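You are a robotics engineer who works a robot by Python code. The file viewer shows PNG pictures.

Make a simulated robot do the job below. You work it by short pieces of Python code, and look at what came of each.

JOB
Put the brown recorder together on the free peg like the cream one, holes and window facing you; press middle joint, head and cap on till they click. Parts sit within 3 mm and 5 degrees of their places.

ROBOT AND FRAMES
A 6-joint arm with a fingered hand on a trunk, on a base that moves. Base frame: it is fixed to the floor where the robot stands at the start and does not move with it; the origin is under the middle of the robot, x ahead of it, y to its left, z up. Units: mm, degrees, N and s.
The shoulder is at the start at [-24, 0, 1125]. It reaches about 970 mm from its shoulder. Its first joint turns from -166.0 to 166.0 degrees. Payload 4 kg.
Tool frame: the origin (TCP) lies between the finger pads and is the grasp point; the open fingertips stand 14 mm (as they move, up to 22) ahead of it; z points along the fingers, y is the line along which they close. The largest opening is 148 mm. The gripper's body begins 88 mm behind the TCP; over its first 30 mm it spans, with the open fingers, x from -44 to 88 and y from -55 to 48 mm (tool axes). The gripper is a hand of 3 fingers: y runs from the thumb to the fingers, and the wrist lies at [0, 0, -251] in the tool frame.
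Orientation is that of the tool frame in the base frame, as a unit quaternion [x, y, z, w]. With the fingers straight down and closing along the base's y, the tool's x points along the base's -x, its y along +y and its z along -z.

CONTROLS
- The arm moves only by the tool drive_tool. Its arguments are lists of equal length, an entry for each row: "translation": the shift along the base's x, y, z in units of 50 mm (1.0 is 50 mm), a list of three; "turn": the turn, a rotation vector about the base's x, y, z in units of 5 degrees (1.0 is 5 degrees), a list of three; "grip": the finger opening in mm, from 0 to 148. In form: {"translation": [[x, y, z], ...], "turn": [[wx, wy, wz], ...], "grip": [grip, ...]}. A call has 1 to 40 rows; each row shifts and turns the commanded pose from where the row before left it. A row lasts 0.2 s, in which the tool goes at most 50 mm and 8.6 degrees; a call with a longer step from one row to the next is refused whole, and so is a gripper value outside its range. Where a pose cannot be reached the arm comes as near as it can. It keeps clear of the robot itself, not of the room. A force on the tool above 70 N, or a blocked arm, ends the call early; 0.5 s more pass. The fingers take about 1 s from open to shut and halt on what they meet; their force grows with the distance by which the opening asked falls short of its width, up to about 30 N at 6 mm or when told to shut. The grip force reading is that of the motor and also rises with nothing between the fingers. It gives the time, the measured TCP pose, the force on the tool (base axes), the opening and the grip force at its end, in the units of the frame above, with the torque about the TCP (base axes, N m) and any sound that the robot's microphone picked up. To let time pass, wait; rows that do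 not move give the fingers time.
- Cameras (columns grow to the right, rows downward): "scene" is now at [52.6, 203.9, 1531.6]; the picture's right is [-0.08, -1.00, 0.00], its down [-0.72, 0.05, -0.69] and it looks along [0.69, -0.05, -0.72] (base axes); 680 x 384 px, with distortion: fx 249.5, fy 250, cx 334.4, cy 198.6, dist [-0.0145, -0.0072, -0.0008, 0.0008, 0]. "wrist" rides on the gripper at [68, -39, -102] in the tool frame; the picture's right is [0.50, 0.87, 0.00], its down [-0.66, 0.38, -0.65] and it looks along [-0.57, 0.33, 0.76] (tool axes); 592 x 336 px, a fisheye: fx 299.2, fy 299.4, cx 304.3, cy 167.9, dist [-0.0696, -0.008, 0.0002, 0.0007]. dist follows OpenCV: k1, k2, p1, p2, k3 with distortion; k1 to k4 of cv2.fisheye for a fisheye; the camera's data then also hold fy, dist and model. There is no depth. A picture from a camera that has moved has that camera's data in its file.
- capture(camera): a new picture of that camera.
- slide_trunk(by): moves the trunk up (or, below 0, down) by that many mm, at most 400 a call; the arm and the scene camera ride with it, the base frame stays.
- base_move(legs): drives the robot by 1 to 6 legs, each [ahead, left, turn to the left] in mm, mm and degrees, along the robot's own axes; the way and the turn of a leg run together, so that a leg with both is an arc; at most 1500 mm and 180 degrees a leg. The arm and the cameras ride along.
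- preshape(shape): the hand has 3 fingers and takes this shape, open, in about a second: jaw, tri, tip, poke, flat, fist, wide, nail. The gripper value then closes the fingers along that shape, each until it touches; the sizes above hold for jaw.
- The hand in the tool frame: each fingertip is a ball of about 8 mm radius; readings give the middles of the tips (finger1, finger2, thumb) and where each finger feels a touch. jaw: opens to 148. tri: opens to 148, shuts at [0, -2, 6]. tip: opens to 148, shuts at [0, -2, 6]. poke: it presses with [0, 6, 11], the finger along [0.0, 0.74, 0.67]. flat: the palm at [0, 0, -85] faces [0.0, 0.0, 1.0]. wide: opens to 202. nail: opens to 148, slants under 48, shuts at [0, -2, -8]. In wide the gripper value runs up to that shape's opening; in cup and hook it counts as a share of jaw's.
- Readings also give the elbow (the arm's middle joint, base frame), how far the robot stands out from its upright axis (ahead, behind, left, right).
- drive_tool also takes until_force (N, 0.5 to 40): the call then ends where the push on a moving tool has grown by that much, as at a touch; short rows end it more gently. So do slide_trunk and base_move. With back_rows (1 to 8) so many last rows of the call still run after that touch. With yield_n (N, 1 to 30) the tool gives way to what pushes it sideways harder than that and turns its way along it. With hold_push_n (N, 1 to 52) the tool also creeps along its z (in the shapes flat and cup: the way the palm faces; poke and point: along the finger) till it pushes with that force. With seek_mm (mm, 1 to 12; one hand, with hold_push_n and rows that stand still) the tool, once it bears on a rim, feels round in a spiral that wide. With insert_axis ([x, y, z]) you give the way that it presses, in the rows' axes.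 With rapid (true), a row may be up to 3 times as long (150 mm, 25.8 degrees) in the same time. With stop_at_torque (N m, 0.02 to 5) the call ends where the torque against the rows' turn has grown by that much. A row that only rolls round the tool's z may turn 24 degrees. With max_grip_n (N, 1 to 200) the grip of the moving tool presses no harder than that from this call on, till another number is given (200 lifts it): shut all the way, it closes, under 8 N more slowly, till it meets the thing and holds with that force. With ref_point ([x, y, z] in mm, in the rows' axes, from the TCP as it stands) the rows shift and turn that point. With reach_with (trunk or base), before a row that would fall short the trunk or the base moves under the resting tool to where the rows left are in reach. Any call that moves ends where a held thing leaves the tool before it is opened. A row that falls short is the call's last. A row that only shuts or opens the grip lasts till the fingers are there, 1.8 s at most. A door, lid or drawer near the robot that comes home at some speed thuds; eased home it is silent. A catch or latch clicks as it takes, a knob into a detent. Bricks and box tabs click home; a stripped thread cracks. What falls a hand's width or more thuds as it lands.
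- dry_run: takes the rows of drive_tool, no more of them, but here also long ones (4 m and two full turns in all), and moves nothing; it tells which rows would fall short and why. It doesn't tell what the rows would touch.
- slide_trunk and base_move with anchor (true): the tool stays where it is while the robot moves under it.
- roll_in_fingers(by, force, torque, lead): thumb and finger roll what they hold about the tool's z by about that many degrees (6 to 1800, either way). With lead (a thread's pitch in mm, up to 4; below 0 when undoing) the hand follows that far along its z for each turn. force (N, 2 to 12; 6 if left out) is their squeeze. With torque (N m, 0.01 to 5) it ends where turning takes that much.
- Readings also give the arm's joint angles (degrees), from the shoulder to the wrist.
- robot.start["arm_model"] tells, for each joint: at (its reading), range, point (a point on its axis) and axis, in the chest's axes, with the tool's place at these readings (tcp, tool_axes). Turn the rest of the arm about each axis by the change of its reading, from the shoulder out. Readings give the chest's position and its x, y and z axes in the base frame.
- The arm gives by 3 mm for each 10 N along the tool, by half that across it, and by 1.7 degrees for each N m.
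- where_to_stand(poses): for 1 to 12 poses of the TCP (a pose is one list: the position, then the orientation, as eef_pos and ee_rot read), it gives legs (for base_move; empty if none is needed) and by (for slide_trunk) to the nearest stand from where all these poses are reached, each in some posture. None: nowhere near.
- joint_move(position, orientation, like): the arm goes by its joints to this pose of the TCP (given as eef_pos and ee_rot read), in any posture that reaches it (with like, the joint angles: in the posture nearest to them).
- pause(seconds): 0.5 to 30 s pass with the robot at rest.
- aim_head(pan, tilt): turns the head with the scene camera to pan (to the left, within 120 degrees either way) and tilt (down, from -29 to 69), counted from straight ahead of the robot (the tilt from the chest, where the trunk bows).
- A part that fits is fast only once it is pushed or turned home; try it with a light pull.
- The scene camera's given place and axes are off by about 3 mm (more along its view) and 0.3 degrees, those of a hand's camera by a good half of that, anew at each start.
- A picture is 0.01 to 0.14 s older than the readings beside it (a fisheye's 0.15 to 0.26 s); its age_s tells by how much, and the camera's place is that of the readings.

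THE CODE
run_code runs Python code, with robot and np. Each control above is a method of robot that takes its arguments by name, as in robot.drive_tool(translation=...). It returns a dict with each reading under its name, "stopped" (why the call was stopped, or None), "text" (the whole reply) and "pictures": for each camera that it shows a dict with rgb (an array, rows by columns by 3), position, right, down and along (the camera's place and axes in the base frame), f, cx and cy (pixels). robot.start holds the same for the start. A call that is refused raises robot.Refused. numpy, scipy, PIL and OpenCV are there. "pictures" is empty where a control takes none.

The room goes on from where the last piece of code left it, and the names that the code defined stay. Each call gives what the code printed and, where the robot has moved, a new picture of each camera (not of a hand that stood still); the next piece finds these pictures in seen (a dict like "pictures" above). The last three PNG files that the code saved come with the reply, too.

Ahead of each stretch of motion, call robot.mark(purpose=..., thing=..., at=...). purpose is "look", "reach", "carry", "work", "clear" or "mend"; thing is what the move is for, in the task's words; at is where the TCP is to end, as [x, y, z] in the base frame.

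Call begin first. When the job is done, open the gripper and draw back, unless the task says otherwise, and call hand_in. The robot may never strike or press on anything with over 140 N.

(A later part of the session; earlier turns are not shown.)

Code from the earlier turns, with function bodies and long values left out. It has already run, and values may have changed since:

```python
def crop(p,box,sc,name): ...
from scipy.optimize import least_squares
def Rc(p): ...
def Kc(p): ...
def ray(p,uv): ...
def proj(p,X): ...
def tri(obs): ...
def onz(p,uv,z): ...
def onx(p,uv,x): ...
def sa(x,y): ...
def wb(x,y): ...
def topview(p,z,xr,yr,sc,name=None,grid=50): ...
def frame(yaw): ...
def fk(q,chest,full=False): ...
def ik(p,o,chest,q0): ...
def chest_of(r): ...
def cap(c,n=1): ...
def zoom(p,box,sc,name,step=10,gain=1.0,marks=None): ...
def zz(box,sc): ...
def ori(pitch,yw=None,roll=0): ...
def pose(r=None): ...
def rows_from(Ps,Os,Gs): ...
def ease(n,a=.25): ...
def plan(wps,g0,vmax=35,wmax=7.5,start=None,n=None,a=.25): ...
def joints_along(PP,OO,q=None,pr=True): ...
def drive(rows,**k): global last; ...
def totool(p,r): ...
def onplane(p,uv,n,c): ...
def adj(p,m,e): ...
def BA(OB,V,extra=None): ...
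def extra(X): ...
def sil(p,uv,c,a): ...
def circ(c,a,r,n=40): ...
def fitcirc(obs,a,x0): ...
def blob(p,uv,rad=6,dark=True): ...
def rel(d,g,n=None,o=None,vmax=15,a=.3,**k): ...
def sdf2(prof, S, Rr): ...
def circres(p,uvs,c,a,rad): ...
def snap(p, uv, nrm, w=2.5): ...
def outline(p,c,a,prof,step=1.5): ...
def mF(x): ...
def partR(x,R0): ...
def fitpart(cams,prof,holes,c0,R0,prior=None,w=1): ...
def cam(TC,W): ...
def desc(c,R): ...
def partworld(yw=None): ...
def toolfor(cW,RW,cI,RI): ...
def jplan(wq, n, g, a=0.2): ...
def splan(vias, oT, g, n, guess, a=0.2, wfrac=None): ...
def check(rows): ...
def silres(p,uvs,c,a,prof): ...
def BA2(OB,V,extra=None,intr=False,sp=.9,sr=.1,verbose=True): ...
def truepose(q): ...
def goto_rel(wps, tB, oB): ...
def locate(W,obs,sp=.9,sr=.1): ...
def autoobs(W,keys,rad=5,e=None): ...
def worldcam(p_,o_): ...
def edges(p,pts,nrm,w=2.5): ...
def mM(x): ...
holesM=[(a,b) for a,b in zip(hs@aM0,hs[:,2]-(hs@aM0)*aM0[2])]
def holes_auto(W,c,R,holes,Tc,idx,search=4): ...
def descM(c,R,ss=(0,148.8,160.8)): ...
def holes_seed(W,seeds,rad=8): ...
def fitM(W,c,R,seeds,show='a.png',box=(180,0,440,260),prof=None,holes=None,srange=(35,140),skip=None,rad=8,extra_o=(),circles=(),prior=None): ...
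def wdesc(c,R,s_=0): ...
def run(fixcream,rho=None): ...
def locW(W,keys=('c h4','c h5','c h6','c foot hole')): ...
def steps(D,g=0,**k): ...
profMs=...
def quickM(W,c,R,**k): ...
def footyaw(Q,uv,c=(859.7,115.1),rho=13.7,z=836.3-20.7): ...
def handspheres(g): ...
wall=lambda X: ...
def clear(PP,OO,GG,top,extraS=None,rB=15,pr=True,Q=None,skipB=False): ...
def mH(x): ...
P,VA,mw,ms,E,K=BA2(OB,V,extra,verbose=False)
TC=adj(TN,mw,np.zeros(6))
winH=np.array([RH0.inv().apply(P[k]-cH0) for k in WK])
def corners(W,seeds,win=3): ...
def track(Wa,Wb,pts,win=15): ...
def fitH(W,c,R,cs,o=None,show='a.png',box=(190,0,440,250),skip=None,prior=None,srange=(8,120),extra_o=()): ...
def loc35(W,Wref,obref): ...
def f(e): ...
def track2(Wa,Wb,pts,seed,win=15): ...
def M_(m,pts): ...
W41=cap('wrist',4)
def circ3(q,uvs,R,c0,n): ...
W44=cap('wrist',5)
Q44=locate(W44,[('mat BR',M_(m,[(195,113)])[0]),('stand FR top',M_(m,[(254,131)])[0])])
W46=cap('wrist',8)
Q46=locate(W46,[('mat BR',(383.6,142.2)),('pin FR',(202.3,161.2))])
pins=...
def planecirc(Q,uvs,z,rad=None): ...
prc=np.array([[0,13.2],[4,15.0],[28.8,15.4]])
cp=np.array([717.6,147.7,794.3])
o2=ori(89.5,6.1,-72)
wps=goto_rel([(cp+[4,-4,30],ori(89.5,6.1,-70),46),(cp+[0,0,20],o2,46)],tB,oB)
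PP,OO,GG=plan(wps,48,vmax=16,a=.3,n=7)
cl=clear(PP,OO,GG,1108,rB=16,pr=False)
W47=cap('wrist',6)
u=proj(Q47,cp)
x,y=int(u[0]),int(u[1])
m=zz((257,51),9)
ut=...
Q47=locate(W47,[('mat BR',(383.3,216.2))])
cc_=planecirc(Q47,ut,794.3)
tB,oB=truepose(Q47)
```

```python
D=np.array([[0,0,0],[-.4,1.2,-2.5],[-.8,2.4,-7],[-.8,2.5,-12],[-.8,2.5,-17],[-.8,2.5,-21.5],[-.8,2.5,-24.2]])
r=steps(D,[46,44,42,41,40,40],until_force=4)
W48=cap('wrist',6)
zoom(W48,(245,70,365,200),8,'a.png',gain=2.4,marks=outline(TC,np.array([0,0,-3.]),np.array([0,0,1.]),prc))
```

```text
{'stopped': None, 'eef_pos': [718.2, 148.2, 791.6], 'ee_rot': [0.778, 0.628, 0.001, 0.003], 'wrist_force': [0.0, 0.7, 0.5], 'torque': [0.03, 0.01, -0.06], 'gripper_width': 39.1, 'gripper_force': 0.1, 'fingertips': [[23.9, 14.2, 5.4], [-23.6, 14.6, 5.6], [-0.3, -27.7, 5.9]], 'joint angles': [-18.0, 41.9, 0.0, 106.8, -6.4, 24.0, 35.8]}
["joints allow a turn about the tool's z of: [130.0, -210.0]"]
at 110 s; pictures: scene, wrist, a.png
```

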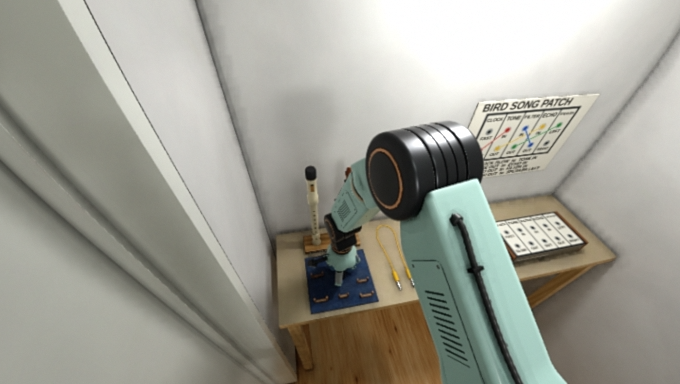

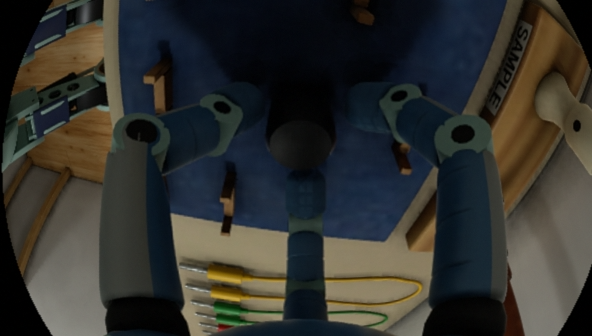

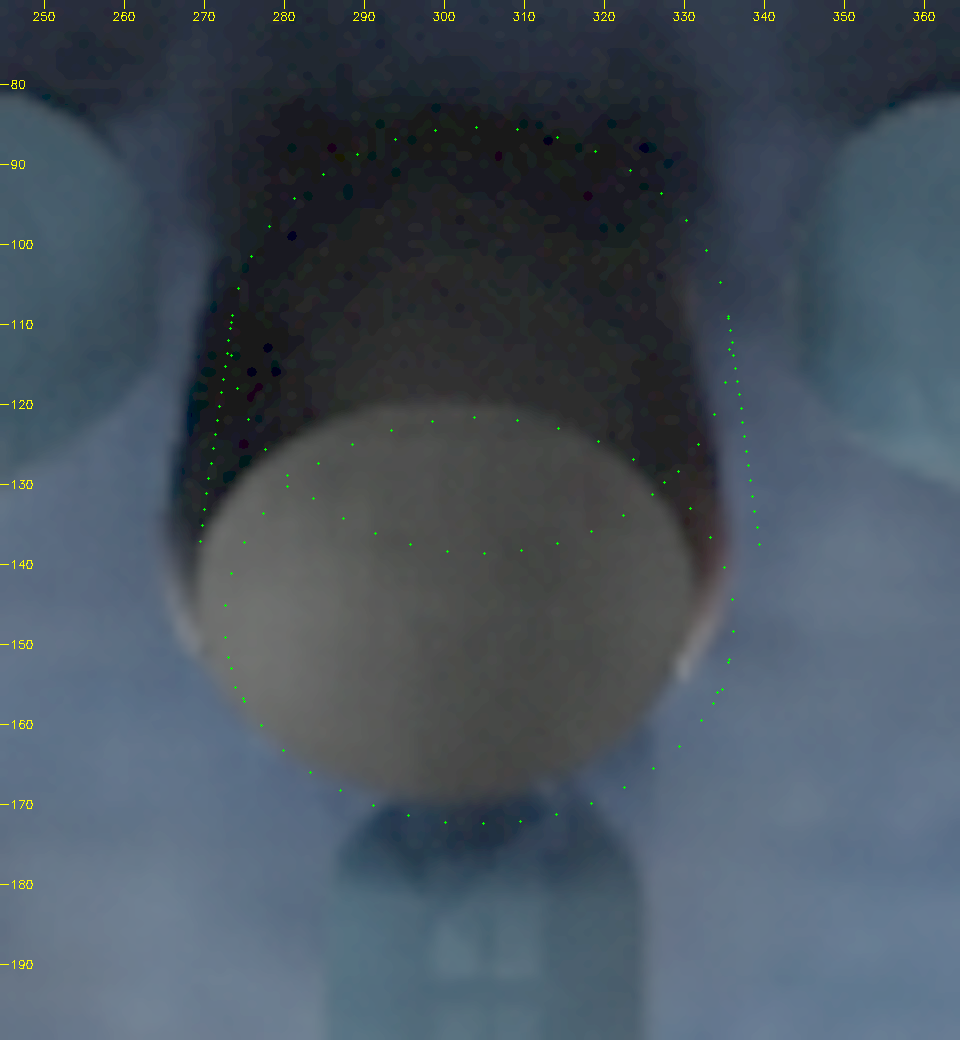

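```python
m=zz((245,70),8)
ut=M_(m,[(197,600),(207,535),(255,468),(340,420),(450,402),(560,422),(635,470),(683,540),(693,605),(670,685),(610,750),(530,792),(455,802),(370,790),(280,745),(220,680)])
c3=circ3(cam(TC,W48),ut,13.25,[0,0,0],[0,0,1]);print(c3)
T=cam(TC,W48);X=np.array([T['position']+ray(T,u_)*(-2.3-T['position'][2])/ray(T,u_)[2] for u_ in ut]);rs=least_squares(lambda x:np.linalg.norm(X[:,:2]-x[:2],axis=1)-x[2],[0,0,13.]);print(rs.x)
t,o=pose();d=o.apply([rs.x[0],rs.x[1],0]);d[2]=0;print(d)
D=np.array([[0,0,0],d*.7,d*1.1,d*1.1,d*1.1,d*1.1,d*1.1])
r=steps(D,[39,36,30,0,0,0],max_grip_n=10)
W49=cap('wrist',6)
zoom(W49,(245,70,365,200),8,'a.png',gain=2.4,marks=outline(TC,np.array([0,0,-2.3]),np.array([0,0,1.]),prc))
```

```text
(array([-1.8 , -1.01,  0.19]), np.float64(0.22))
[-0.156 -1.905 12.924]
[-1.895  0.25   0.   ]
{'stopped': None, 'eef_pos': [716.3, 148.4, 791.5], 'ee_rot': [0.778, 0.628, 0.002, 0.003], 'wrist_force': [0.6, 0.1, -0.3], 'torque': [0.0, 0.04, 0.0], 'gripper_width': 27.2, 'gripper_force': 10.4, 'fingertips': [[17.8, 10.0, 5.2], [-18.7, 10.1, 6.1], [-0.1, -21.1, 5.7]], 'joint angles': [-18.1, 41.8, 0.0, 107.2, -6.5, 23.6, 36.0]}
['mean force: [-0.13, -0.37, 0.12]', 'touch: [[12.4, 7.2, 5.4], [-13.7, 8.2, 5.5], [0.3, -15.0, 6.5]]', "joints allow a turn about the tool's z of: [130.0, -210.0]"]
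at 112 s; pictures: scene, wrist, a.png
```

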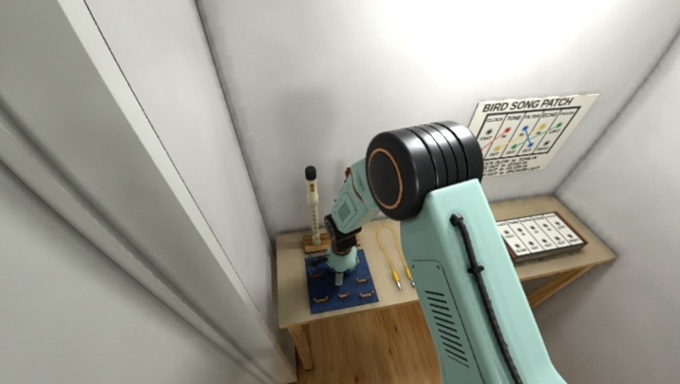

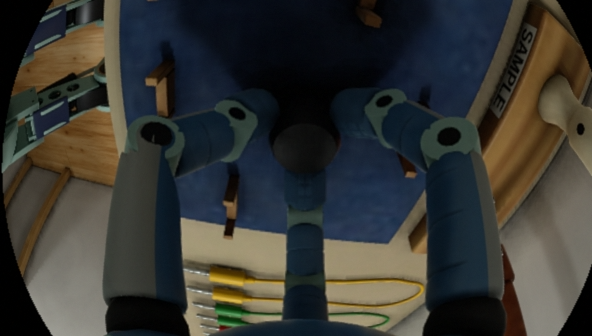

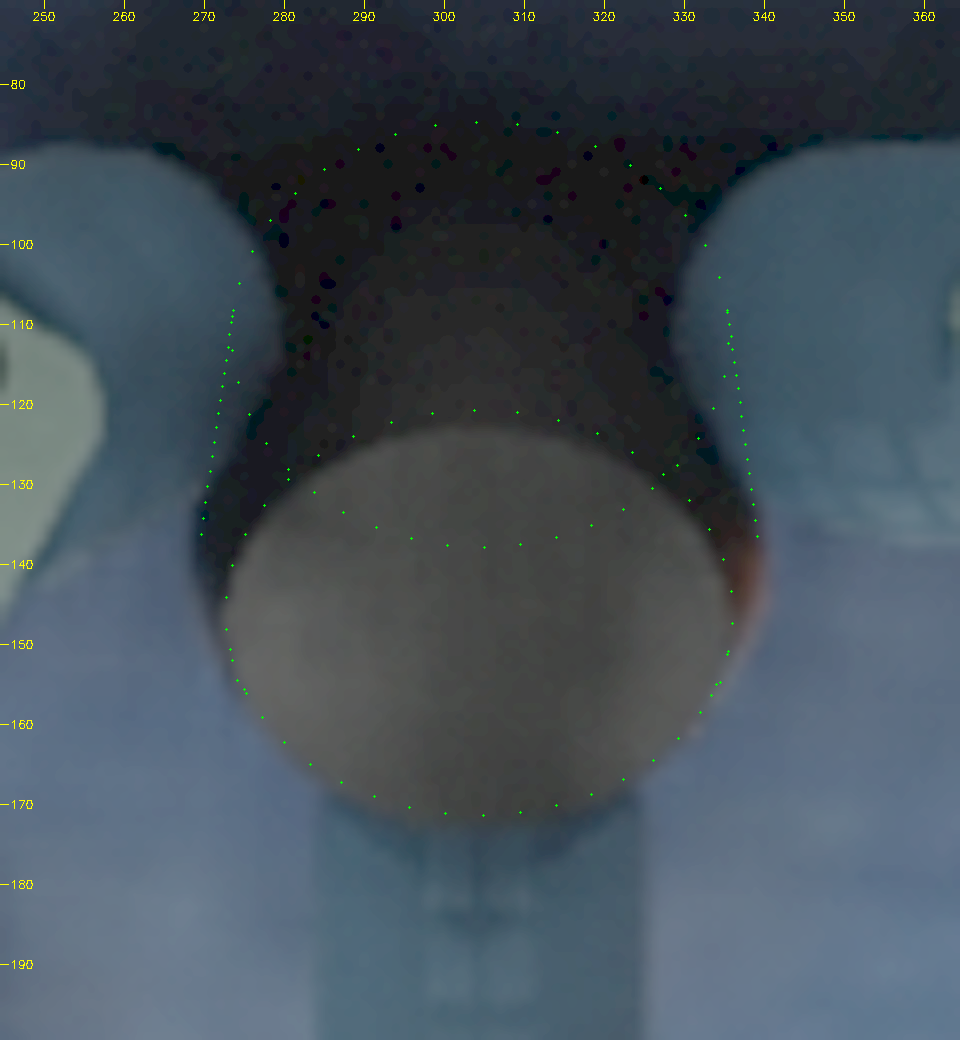

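```python
t,o=pose();oF=ori(89.5,6.1,-90)
goal=np.array([858.2,115.2,1143.])-[1.0,.9,.5]
wps=[(t+[1,0,45],o,0),(np.array([738,139,990.]),ori(89.5,6.1,-80),0),(np.array([778,127,1115.]),ori(89.5,6.1,-87),0),(np.array([822,118,1152.]),oF,0),(goal,oF,0)]
PP,OO,GG=plan(wps,0,vmax=30,a=.22,n=21)
capS=np.array([[0,0,19,17.],[0,0,5,17]])
cl=clear(PP,OO,np.full(len(PP),28.),1110,rB=16,extraS=capS);rows=rows_from(PP,OO,GG);check(rows)
```

```text
0 [716. 148. 792.] g28 [150.  69.  74. 775. 191. 119. 115. 756.] 
1 [716. 148. 796.] g28 [150.  69.  74. 780. 191. 119. 115. 760.] 
2 [716. 148. 806.] g28 [150.  69.  74. 790. 191. 119. 115. 770.] 
3 [717. 148. 822.] g28 [149.  69.  73. 806. 191. 119. 114. 786.] 
4 [718. 148. 843.] g28 [149.  68.  73. 827. 190. 118. 114. 807.] 
5 [719. 148. 868.] g28 [147.  68.  71. 851. 188. 117. 112. 832.] 
6 [722. 147. 892.] g28 [145.  66.  72. 876. 186. 115. 109. 856.] 
7 [725. 145. 917.] g28 [142.  64.  72. 901. 183. 113. 105. 881.] 
8 [729. 143. 942.] g28 [138.  62.  67. 926. 179. 111. 101. 906.] 
9 [734. 141. 966.] g28 [134.  60.  63. 950. 175. 109.  96. 930.] 
10 [738. 139. 991.] g28 [130.  57.  58. 975. 170. 106.  92. 955.] 
11 [ 743.  137. 1016.] g28 [125.  54.  53. 999. 165. 103.  86. 980.] 
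12 [ 749.  135. 1041.] g28 [ 119.   50.   55. 1025.  160.  100.   80. 1005.] 
13 [ 756.  133. 1066.] g28 [ 112.   46.   53. 1050.  153.   97.   72. 1030.] 
14 [ 765.  130. 1089.] g28 [ 104.   43.   48. 1073.  145.   92.   64. 1053.] 
15 [ 775.  128. 1110.] g28 [  94.   47.   40. 1094.  135.   88.   53. 1074.] 
16 [ 789.  124. 1130.] g28 [  81.   53.   35. 1114.  121.   83.   39. 1094.] 
17 [ 809.  120. 1148.] g28 [  61.   57.   31. 1132.  102.   80.   23. 1112.] 
18 [ 828.  117. 1152.] g28 [  43.   59.   27. 1136.   84.   78.   11. 1116.] 
19 [ 842.  116. 1149.] g28 [  29.   59.   23. 1133.   69.   78.    3. 1113.] 
20 [ 852.  115. 1145.] g28 [  19.   59.   19. 1129.   59.   78.   -1. 1109.] 
21 [ 857.  114. 1142.] g28 [  14.   59.   17. 1126.   55.   78.   -3. 1107.] 
21 rows; max turn 1.3 max step 27.3
every row is in reach
fingertips at the last pose, as now bent (base frame): [[864.0, 134.0, 1137.0], [868.0, 99.0, 1136.0], [835.0, 113.0, 1136.0]]
at 112 s; pictures: scene, wrist
```

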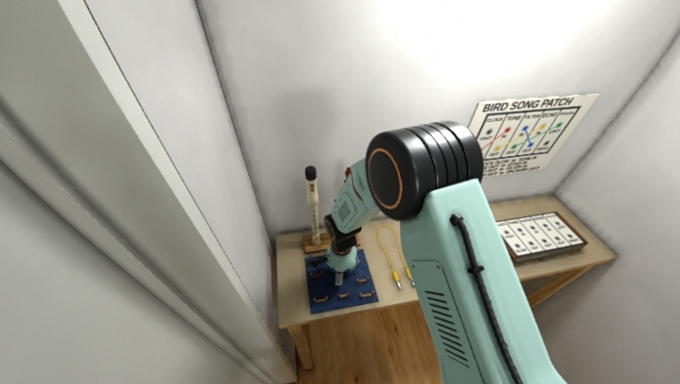

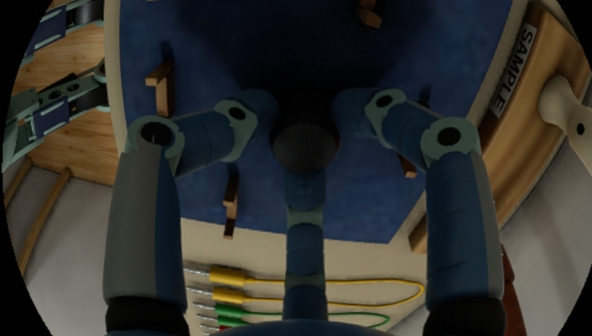

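```python
wps[3]=(np.array([822,118,1155.]),oF,0);wps[4]=(goal+[0,0,2],oF,0)
PP,OO,GG=plan(wps,0,vmax=30,a=.22,n=21);rows=rows_from(PP,OO,GG)
robot.mark(purpose='carry',thing='cap',at=PP[-1].tolist())
r=drive(rows)
W50=cap('wrist',6);S50=cap('scene',6);Q50=adj(W50,mw,np.zeros(6))
zoom(W50,(235,0,375,190),6,'a.png',gain=1.7)
zoom(W50,(235,0,375,190),6,'b.png',gain=1.7,marks=np.vstack([outline(TC,np.array([-.3,-.1,-2.6]),np.array([0,0,1.]),prc),proj(Q50,circ(np.array([859.2,115.3,1083.3]),np.array([0,0,1.]),15.6)),proj(Q50,np.array([P[k] for k in ['mat BR','stand FR top']]))]))
zoom(S50,(295,130,385,220),9,'c.png',gain=1.3)
```

```text
{'stopped': None, 'eef_pos': [852.8, 114.8, 1144.6], 'ee_rot': [0.668, 0.744, 0.0, 0.004], 'wrist_force': [-0.4, 0.2, -1.0], 'torque': [-0.03, -0.02, 0.02], 'gripper_width': 27.1, 'gripper_force': 10.2, 'fingertips': [[16.6, 10.8, 4.7], [-18.3, 10.2, 5.3], [-0.1, -21.1, 5.7]], 'joint angles': [-12.1, 30.3, 0.0, 59.0, -1.8, 82.8, 5.8]}
['touch: [[12.9, 6.9, 4.7], [-13.4, 8.2, 5.2], [-0.5, -15.2, 6.4]]', "joints allow a turn about the tool's z of: [160.0, -170.0]"]
at 116 s; pictures: scene, wrist, a.png, b.png, c.png
```

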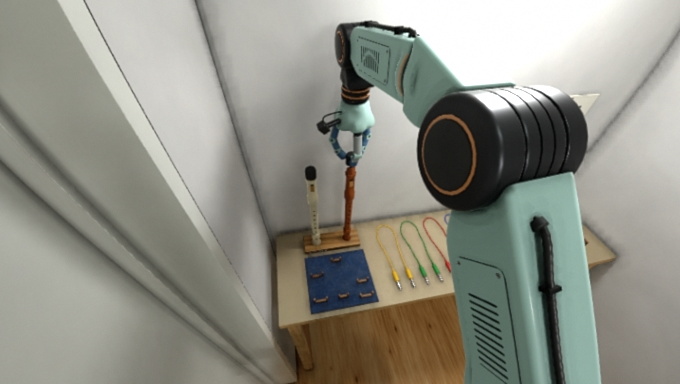

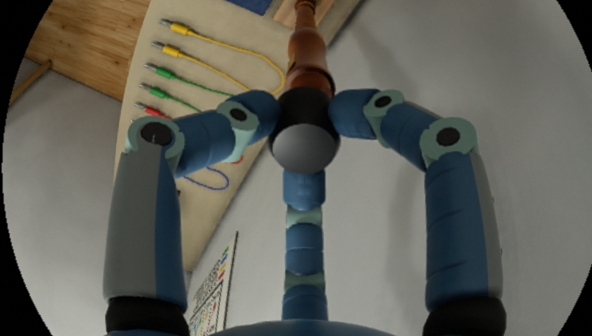

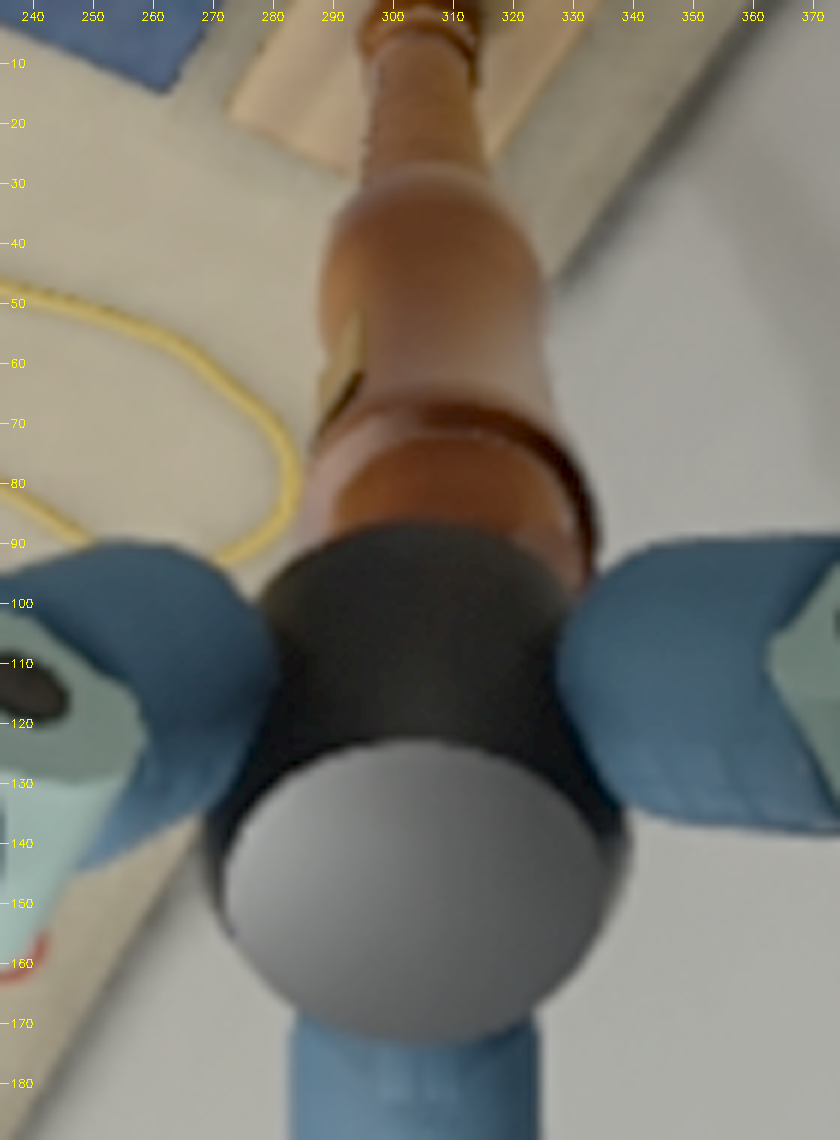

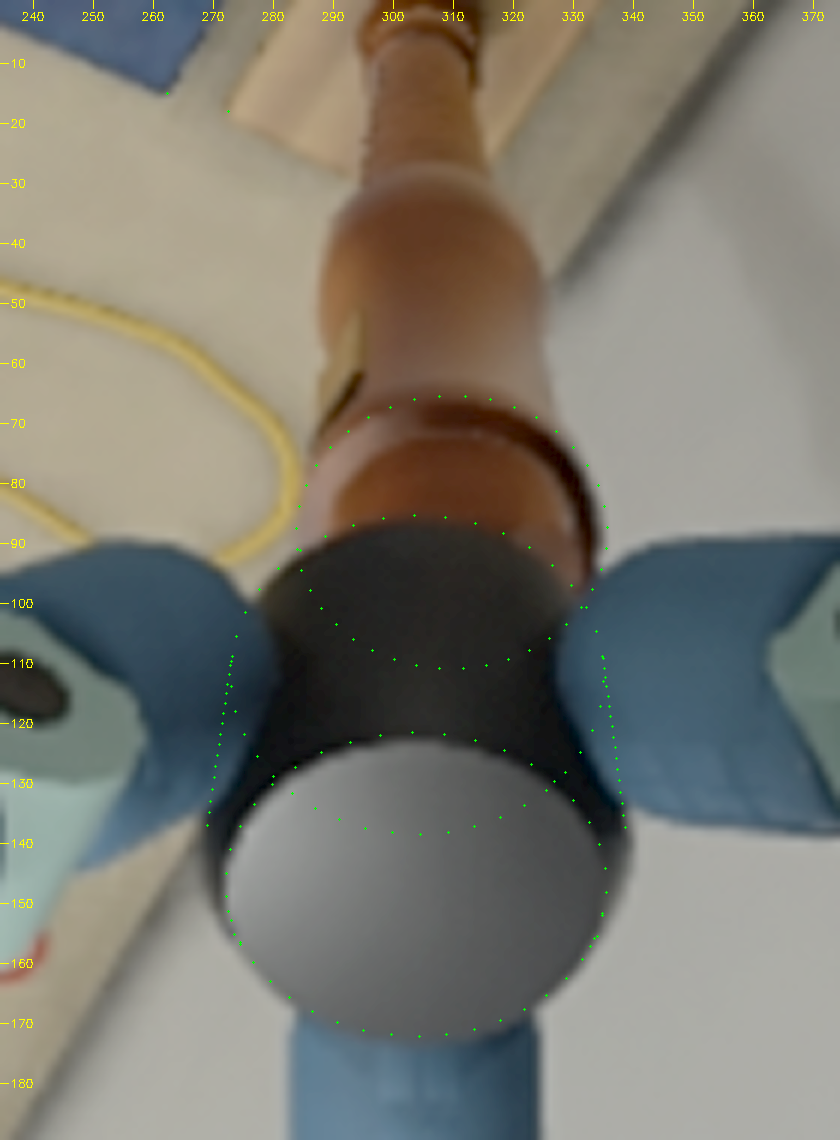

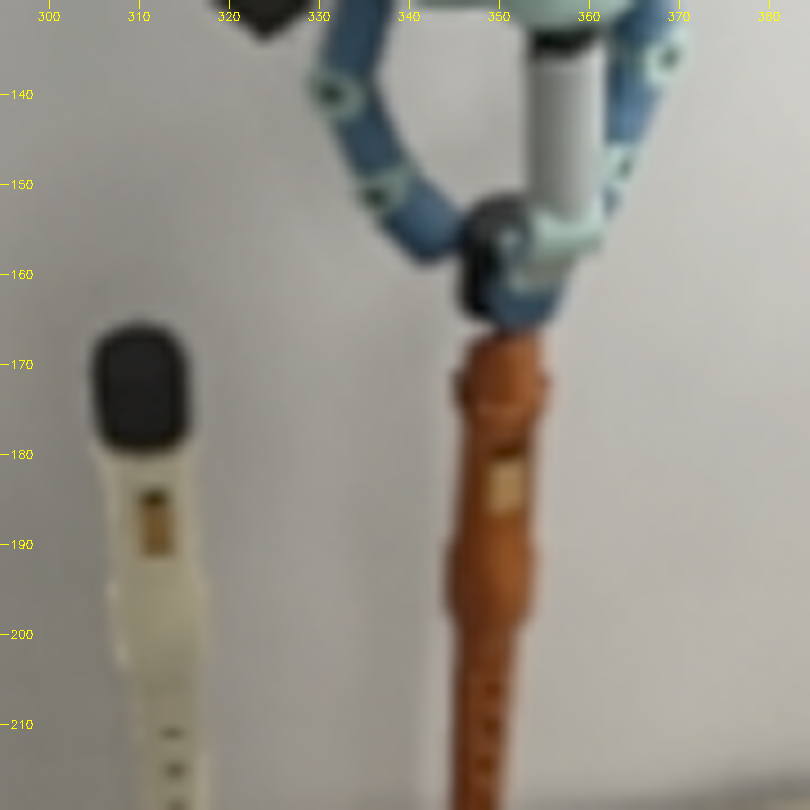

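```python
m=zz((235,0),6)
def snapcirc(W,q,c,R,azs,rng=2.0):
    out=[]
    for a_ in np.radians(azs):
        X=c+R*np.array([np.cos(a_),np.sin(a_),0]);uv=proj(q,X);n=proj(q,c+(R+.5)*np.array([np.cos(a_),np.sin(a_),0]))-uv
        out.append(snap(W,uv,n/np.linalg.norm(n),rng))
    return np.array(out)
T=cam(TC,W50)
utop=M_(m,[(223,890),(235,830),(280,780),(340,750),(415,739),(490,752),(550,785),(592,835),(604,890),(580,960),(520,1018),(420,1045),(320,1020),(255,965)])
ubot=M_(m,[(260,590),(290,560),(335,535),(380,523),(420,520),(470,525),(520,542),(560,572),(578,592)])
def onplane(q,uvs,z): return np.array([q['position']+ray(q,u_)*(z-q['position'][2])/ray(q,u_)[2] for u_ in uvs])
def cfit(X,R=None):
    rs=least_squares(lambda x:np.linalg.norm(X[:,:2]-x[:2],axis=1)-(R or x[2]),[*X[:,:2].mean(0),13.]);return rs.x.round(2),np.abs(rs.fun).max().round(2)
for z in(-3.6,-2.6,-1.6): print(z,cfit(onplane(T,utop,z)),cfit(onplane(T,ubot,z+28.8),15.3),cfit(onplane(T,ubot,z+28.8)))
uc3=M_(m,[(299,520),(310,475),(340,437),(385,410),(445,401),(505,410),(555,440),(588,485),(601,535),(598,565)])
Q50=locate(W50,[('mat BR',M_(m,[(165,96)])[0]),('stand FR top',M_(m,[(225,115)])[0])])
tB,oB=truepose(Q50);print(tB,oB.as_matrix()[:,2])
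for z in(1082.3,1083.3,1084.3): print(z,planecirc(Q50,uc3,z,15.6),planecirc(Q50,uc3,z))
cb=np.r_[cfit(onplane(T,ubot,26.2),15.3)[0][:2],26.2];print('cap bottom',tB+oB.apply(cb))
```

```text
-3.6 (array([-0.13, -0.32, 13.12]), np.float64(0.41)) (array([ 0.06, -0.13, 13.  ]), np.float64(0.19)) (array([-0.56,  0.21, 15.9 ]), np.float64(0.13))
-2.6 (array([-0.8 ,  0.06, 13.25]), np.float64(0.41)) (array([-0.33,  0.1 , 13.  ]), np.float64(0.22)) (array([-1.08,  0.51, 16.02]), np.float64(0.14))
-1.6 (array([-1.47,  0.43, 13.38]), np.float64(0.41)) (array([-0.72,  0.33, 13.  ]), np.float64(0.26)) (array([-1.6 ,  0.81, 16.15]), np.float64(0.14))
e [-0.022  0.568 -0.124 -0.05  -0.025 -0.02 ] res [0.  0.1]
[ 853.897  117.214 1144.278] [ 0.01  -0.001 -1.   ]
1082.3 (array([859.37, 115.07,  12.  ]), np.float64(0.53)) (array([859.26, 115.31,  15.4 ]), np.float64(0.32))
1083.3 (array([859.11, 115.35,  12.  ]), np.float64(0.62)) (array([858.95, 115.69,  15.31]), np.float64(0.31))
1084.3 (array([858.85, 115.62,  12.  ]), np.float64(0.72)) (array([858.64, 116.08,  15.21]), np.float64(0.31))
cap bottom [ 854.285  116.877 1118.08 ]
at 116 s; pictures: none, as the robot has not moved
```

```python
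t,o=pose()
robot.mark(purpose='carry',thing='cap',at=(t+[4.8,-1.5,-30]).tolist())
D=np.array([[0,0,0],[1.5,-.6,-1.5],[3.2,-1.3,-4],[4.0,-1.6,-6.5]])
r=steps(D,0,until_force=3)
W51=cap('wrist',6);Q51=adj(W51,mw,np.zeros(6))
zoom(W51,(235,0,375,140),7,'a.png',gain=1.7)
```

```text
{'stopped': None, 'eef_pos': [859.5, 113.1, 1137.9], 'ee_rot': [0.668, 0.744, 0.001, 0.005], 'wrist_force': [-1.1, 0.5, -1.0], 'torque': [-0.02, 0.01, 0.02], 'gripper_width': 27.1, 'gripper_force': 10.2, 'fingertips': [[16.6, 10.8, 4.7], [-18.3, 10.2, 5.3], [-0.1, -21.1, 5.7]], 'joint angles': [-11.7, 31.2, 0.0, 58.5, -1.8, 82.3, 5.5]}
['touch: [[13.2, 7.9, 5.2], [-12.3, 8.5, 5.5], [0.1, -14.5, 5.8]]', "joints allow a turn about the tool's z of: [160.0, -170.0]"]
at 118 s; pictures: scene, wrist, a.png
```

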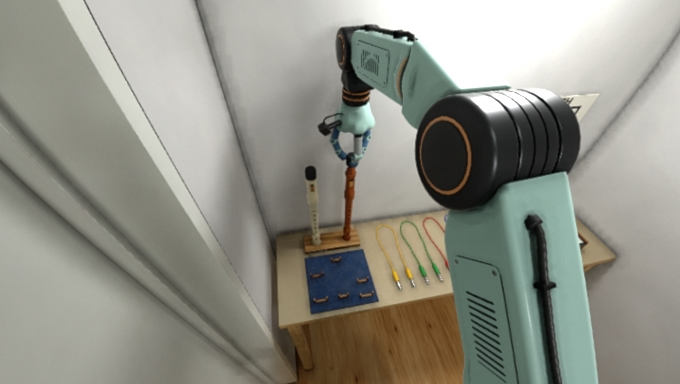

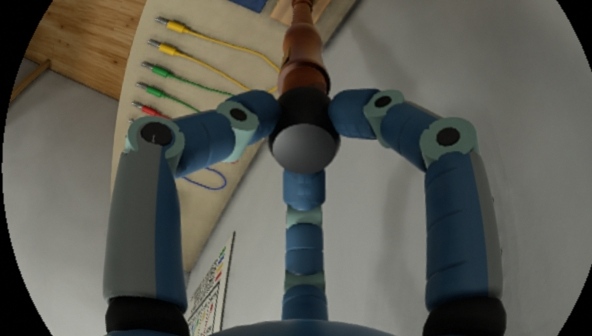

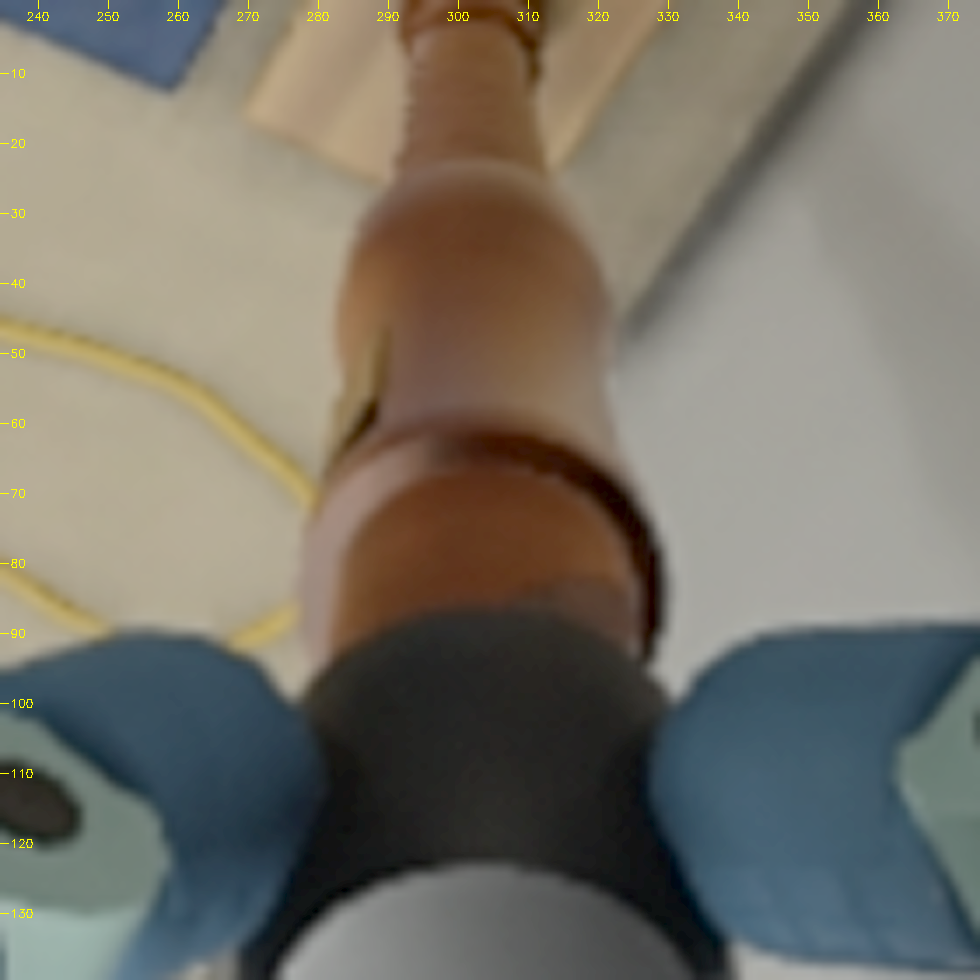

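```python
m=zz((235,0),7)
uc4=M_(m,[(302,640),(300,580),(316,520),(355,468),(410,437),(480,427),(550,438),(610,475),(650,528),(668,590),(662,645)])
Q51=locate(W51,[('mat BR',M_(m,[(174,94)])[0]),('stand FR top',M_(m,[(243,116)])[0])])
tB,oB=truepose(Q51);print(tB,oB.as_matrix()[:,2])
for z in(1082.3,1083.3,1084.3): print(z,planecirc(Q51,uc4,z,15.5),planecirc(Q51,uc4,z))
print('cap bottom',tB+oB.apply(cb))
# the beak's foot circle on the collar
ub4=M_(m,[(339,590),(352,540),(388,497),(435,473),(485,466),(545,478),(595,512),(628,560),(642,610)])
print(planecirc(Q51,ub4,1083.3))
```

```text
e [ 0.392  0.142 -0.007  0.011 -0.036 -0.017] res [0.1 0.2]
[ 859.775  114.228 1138.182] [ 0.01 -0.   -1.  ]
1082.3 (array([858.9 , 114.97,  12.  ]), np.float64(0.44)) (array([858.83, 115.08,  15.38]), np.float64(0.34))
1083.3 (array([858.68, 115.26,  12.  ]), np.float64(0.53)) (array([858.54, 115.47,  15.28]), np.float64(0.34))
1084.3 (array([858.47, 115.55,  12.  ]), np.float64(0.61)) (array([858.26, 115.85,  15.18]), np.float64(0.33))
cap bottom [ 860.183  113.91  1111.984]
(array([859.22, 115.21,  12.4 ]), np.float64(0.38))
at 118 s; pictures: none, as the robot has not moved
```

```python
t,o=pose()
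robot.mark(purpose='work',thing='cap',at=(t+[-1.2,1.4,-28.7]).tolist())
D=np.array([[0,0,0],[-1.6,1.1,-.7],[-2.2,1.5,-1.8],[-2.2,1.5,-3.3],[-2.2,1.5,-5],[-2.2,1.5,-7],[-2.1,1.5,-9],[-1.9,1.5,-11],[-1.7,1.5,-13],[-1.5,1.5,-15],[-1.4,1.5,-17],[-1.4,1.5,-19],[-1.4,1.5,-21],[-1.4,1.5,-23],[-1.4,1.5,-25]])
r=steps(D,0,until_force=4)
W52=cap('wrist',6);Q52=adj(W52,mw,np.zeros(6));S52=cap('scene',6)
zoom(W52,(235,0,375,190),6,'a.png',gain=1.7,marks=np.vstack([outline(TC,np.array([-.6,0,-2.8]),np.array([0,0,1.]),prc),proj(Q52,circ(np.array([859.,115.3,1083.3]),np.array([0,0,1.]),15.4))]))
zoom(S52,(295,130,385,220),9,'c.png',gain=1.3)
```

```text
{'stopped': None, 'eef_pos': [857.3, 115.9, 1112.6], 'ee_rot': [0.668, 0.744, 0.001, 0.005], 'wrist_force': [0.2, -0.6, -0.1], 'torque': [0.0, 0.02, 0.03], 'gripper_width': 27.1, 'gripper_force': 9.6, 'fingertips': [[16.6, 10.8, 4.7], [-18.3, 10.2, 5.3], [-0.1, -21.1, 5.7]], 'joint angles': [-11.9, 31.2, 0.0, 62.7, -1.9, 78.2, 5.8]}
['touch: [[12.7, 7.3, 4.7], [-12.9, 8.0, 4.5], [0.4, -15.5, 6.3]]', "joints allow a turn about the tool's z of: [160.0, -170.0]"]
at 121 s; pictures: scene, wrist, a.png, c.png
```

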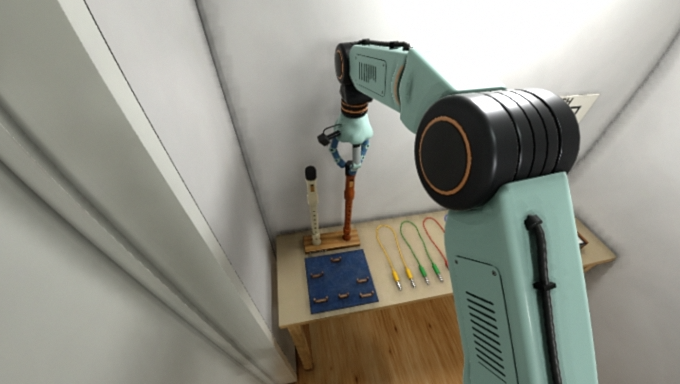

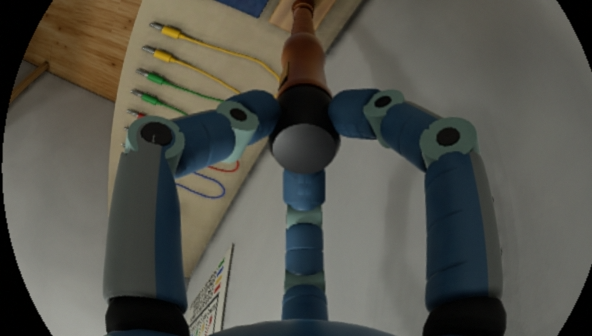

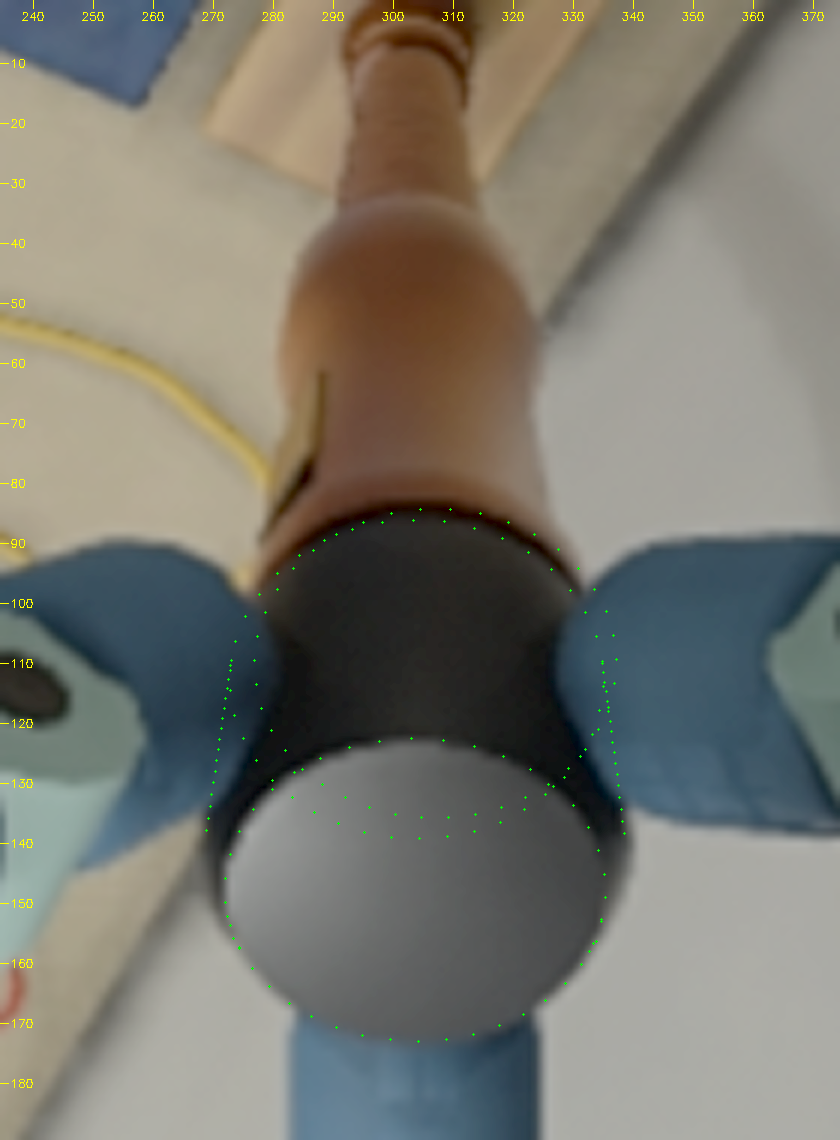

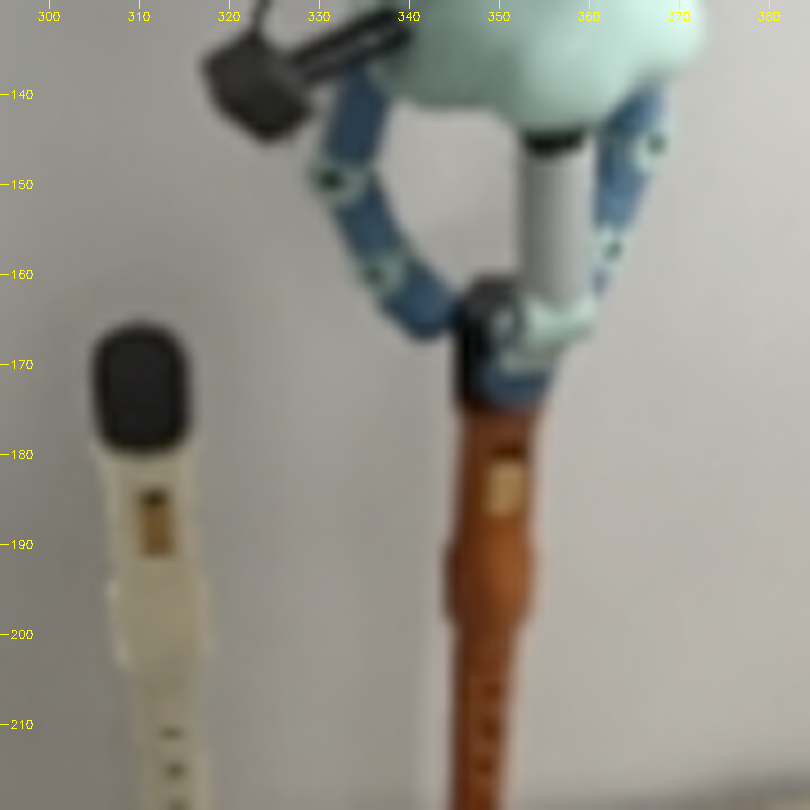

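```python
D=np.array([[0,0,0],[0,0,-.4],[0,0,-1.0]]+[[0,0,-z] for z in np.arange(2.,11.1,1.3)])
r=steps(D,0,until_force=20,max_grip_n=26)
W53=cap('wrist',6);S53=cap('scene',6)
zoom(W53,(235,0,375,190),6,'a.png',gain=1.7,marks=np.vstack([outline(TC,np.array([-.6,0,-2.8]),np.array([0,0,1.]),prc)]))
zoom(S53,(295,130,385,220),9,'c.png',gain=1.3)
```

```text
{'stopped': None, 'eef_pos': [858.2, 114.4, 1106.9], 'ee_rot': [0.668, 0.744, 0.004, 0.005], 'wrist_force': [0.4, 0.1, 10.2], 'torque': [-0.01, -0.05, 0.03], 'gripper_width': 28.0, 'gripper_force': 25.8, 'fingertips': [[16.6, 10.8, 4.7], [-17.1, 10.6, 5.5], [-0.1, -19.5, 4.1]], 'joint angles': [-11.8, 31.2, 0.0, 63.7, -1.9, 76.9, 5.7]}
['touch: [[12.8, 8.1, 5.1], [-12.9, 8.4, 5.1], [0.3, -14.0, 3.3]]', "joints allow a turn about the tool's z of: [160.0, -170.0]", 'heard: snap']
at 123 s; pictures: scene, wrist, a.png, c.png
```

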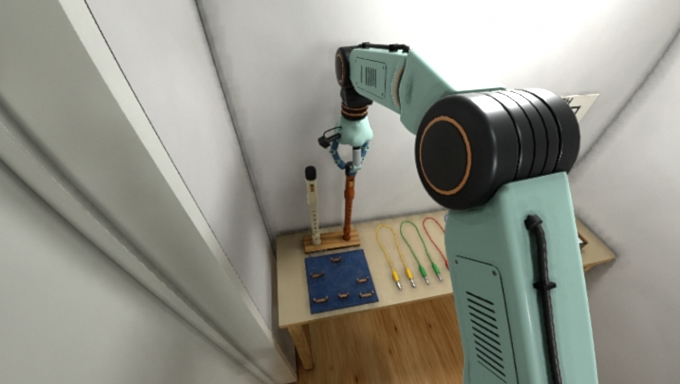

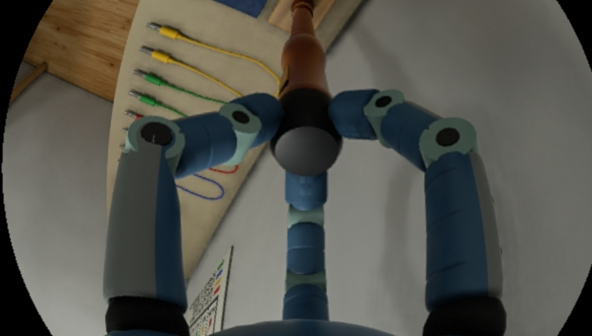

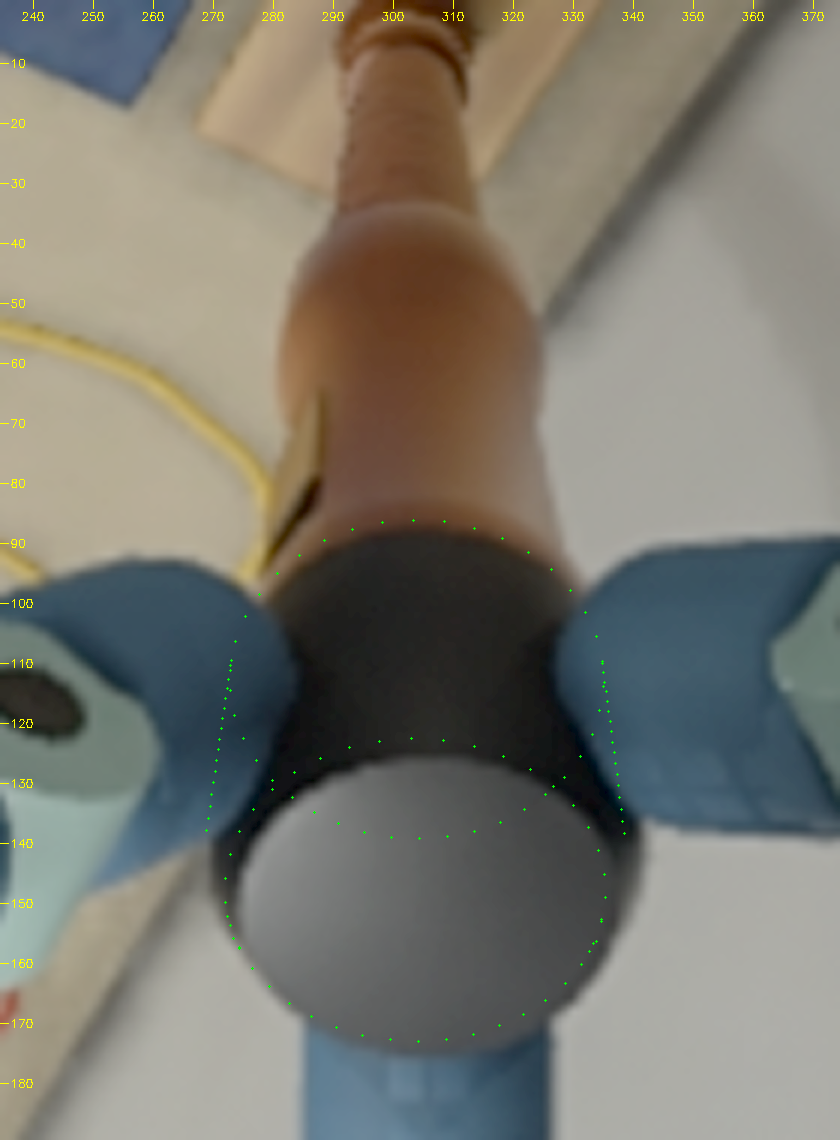

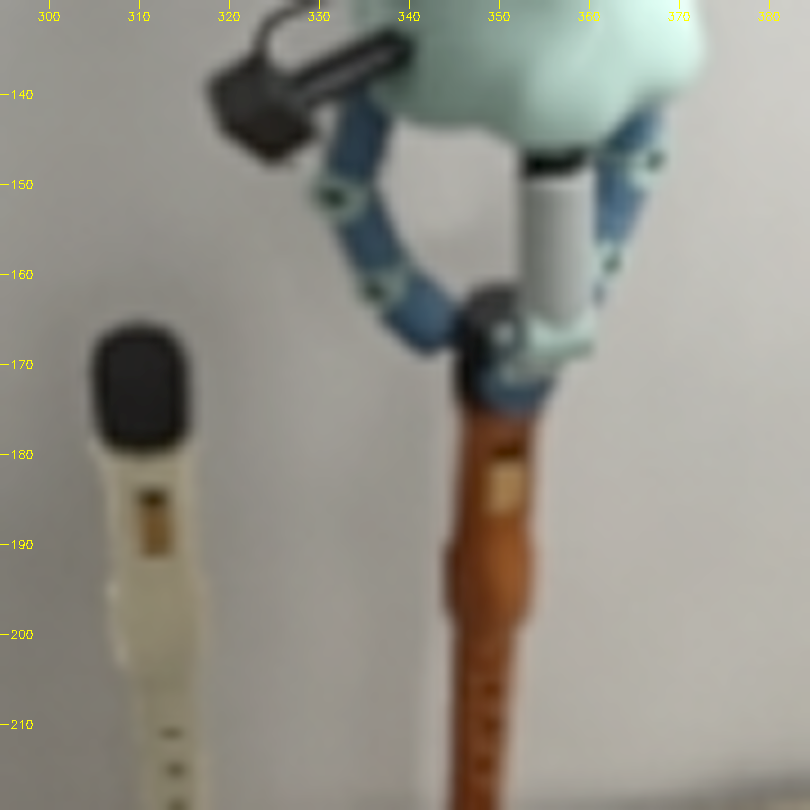

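```python
Q45=Q46
hh=[blob(W46,u_,7) for u_ in [(513,162),(535,196),(556,238),(575,289)]]
def cyl(q,u_,c,R):
    d=ray(q,u_);o_=q['position'];a_=d[:2]@d[:2];b_=2*(o_[:2]-c)@d[:2];c_=(o_[:2]-c)@(o_[:2]-c)-R*R;D_=b_*b_-4*a_*c_
    p_=o_+d*(-b_-np.sqrt(max(D_,0)))/(2*a_);return round(np.degrees(np.arctan2(*(c-p_[:2])[::-1])),1),p_[2].round(1)
for u_,i in zip(hh,(5,4,3,2)): print(np.round(u_,1),cyl(Q46,u_,np.array([859.1,114.8]),holesM[i][1]),985.4-holesM[i][0])
zoom(W46,(430,40,592,336),4,'a.png',gain=1.8,step=20,marks=np.vstack([outline(Q46,np.array([859.1,114.8,985.4]),np.array([0,0,-1.]),profMs[3:6],4)]+[proj(Q46,np.array([859.1,114.8,985.4])+partworld(6.3).apply([holesM[i][1],0,-holesM[i][0]])) for i in range(6)]))
zoom(W44,(275,50,345,145),10,'b.png',gain=1.5,marks=proj(Q44,np.array([859.1,115.4,1107.8])+partworld(6.3).apply(winH[:6])))
zoom(W41,(265,65,345,180),9,'c.png',gain=1.5)
```

```text
[513.  161.6] (np.float64(10.7), np.float64(851.7)) 851.7776550942058
[534.8 196.5] (np.float64(10.2), np.float64(873.0)) 872.8379245832527
[555.7 237.9] (np.float64(9.7), np.float64(894.3)) 893.7885648617316
[574.8 288.6] (np.float64(9.5), np.float64(917.5)) 916.8878833023452
at 123 s; pictures: a.png, b.png, c.png
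```

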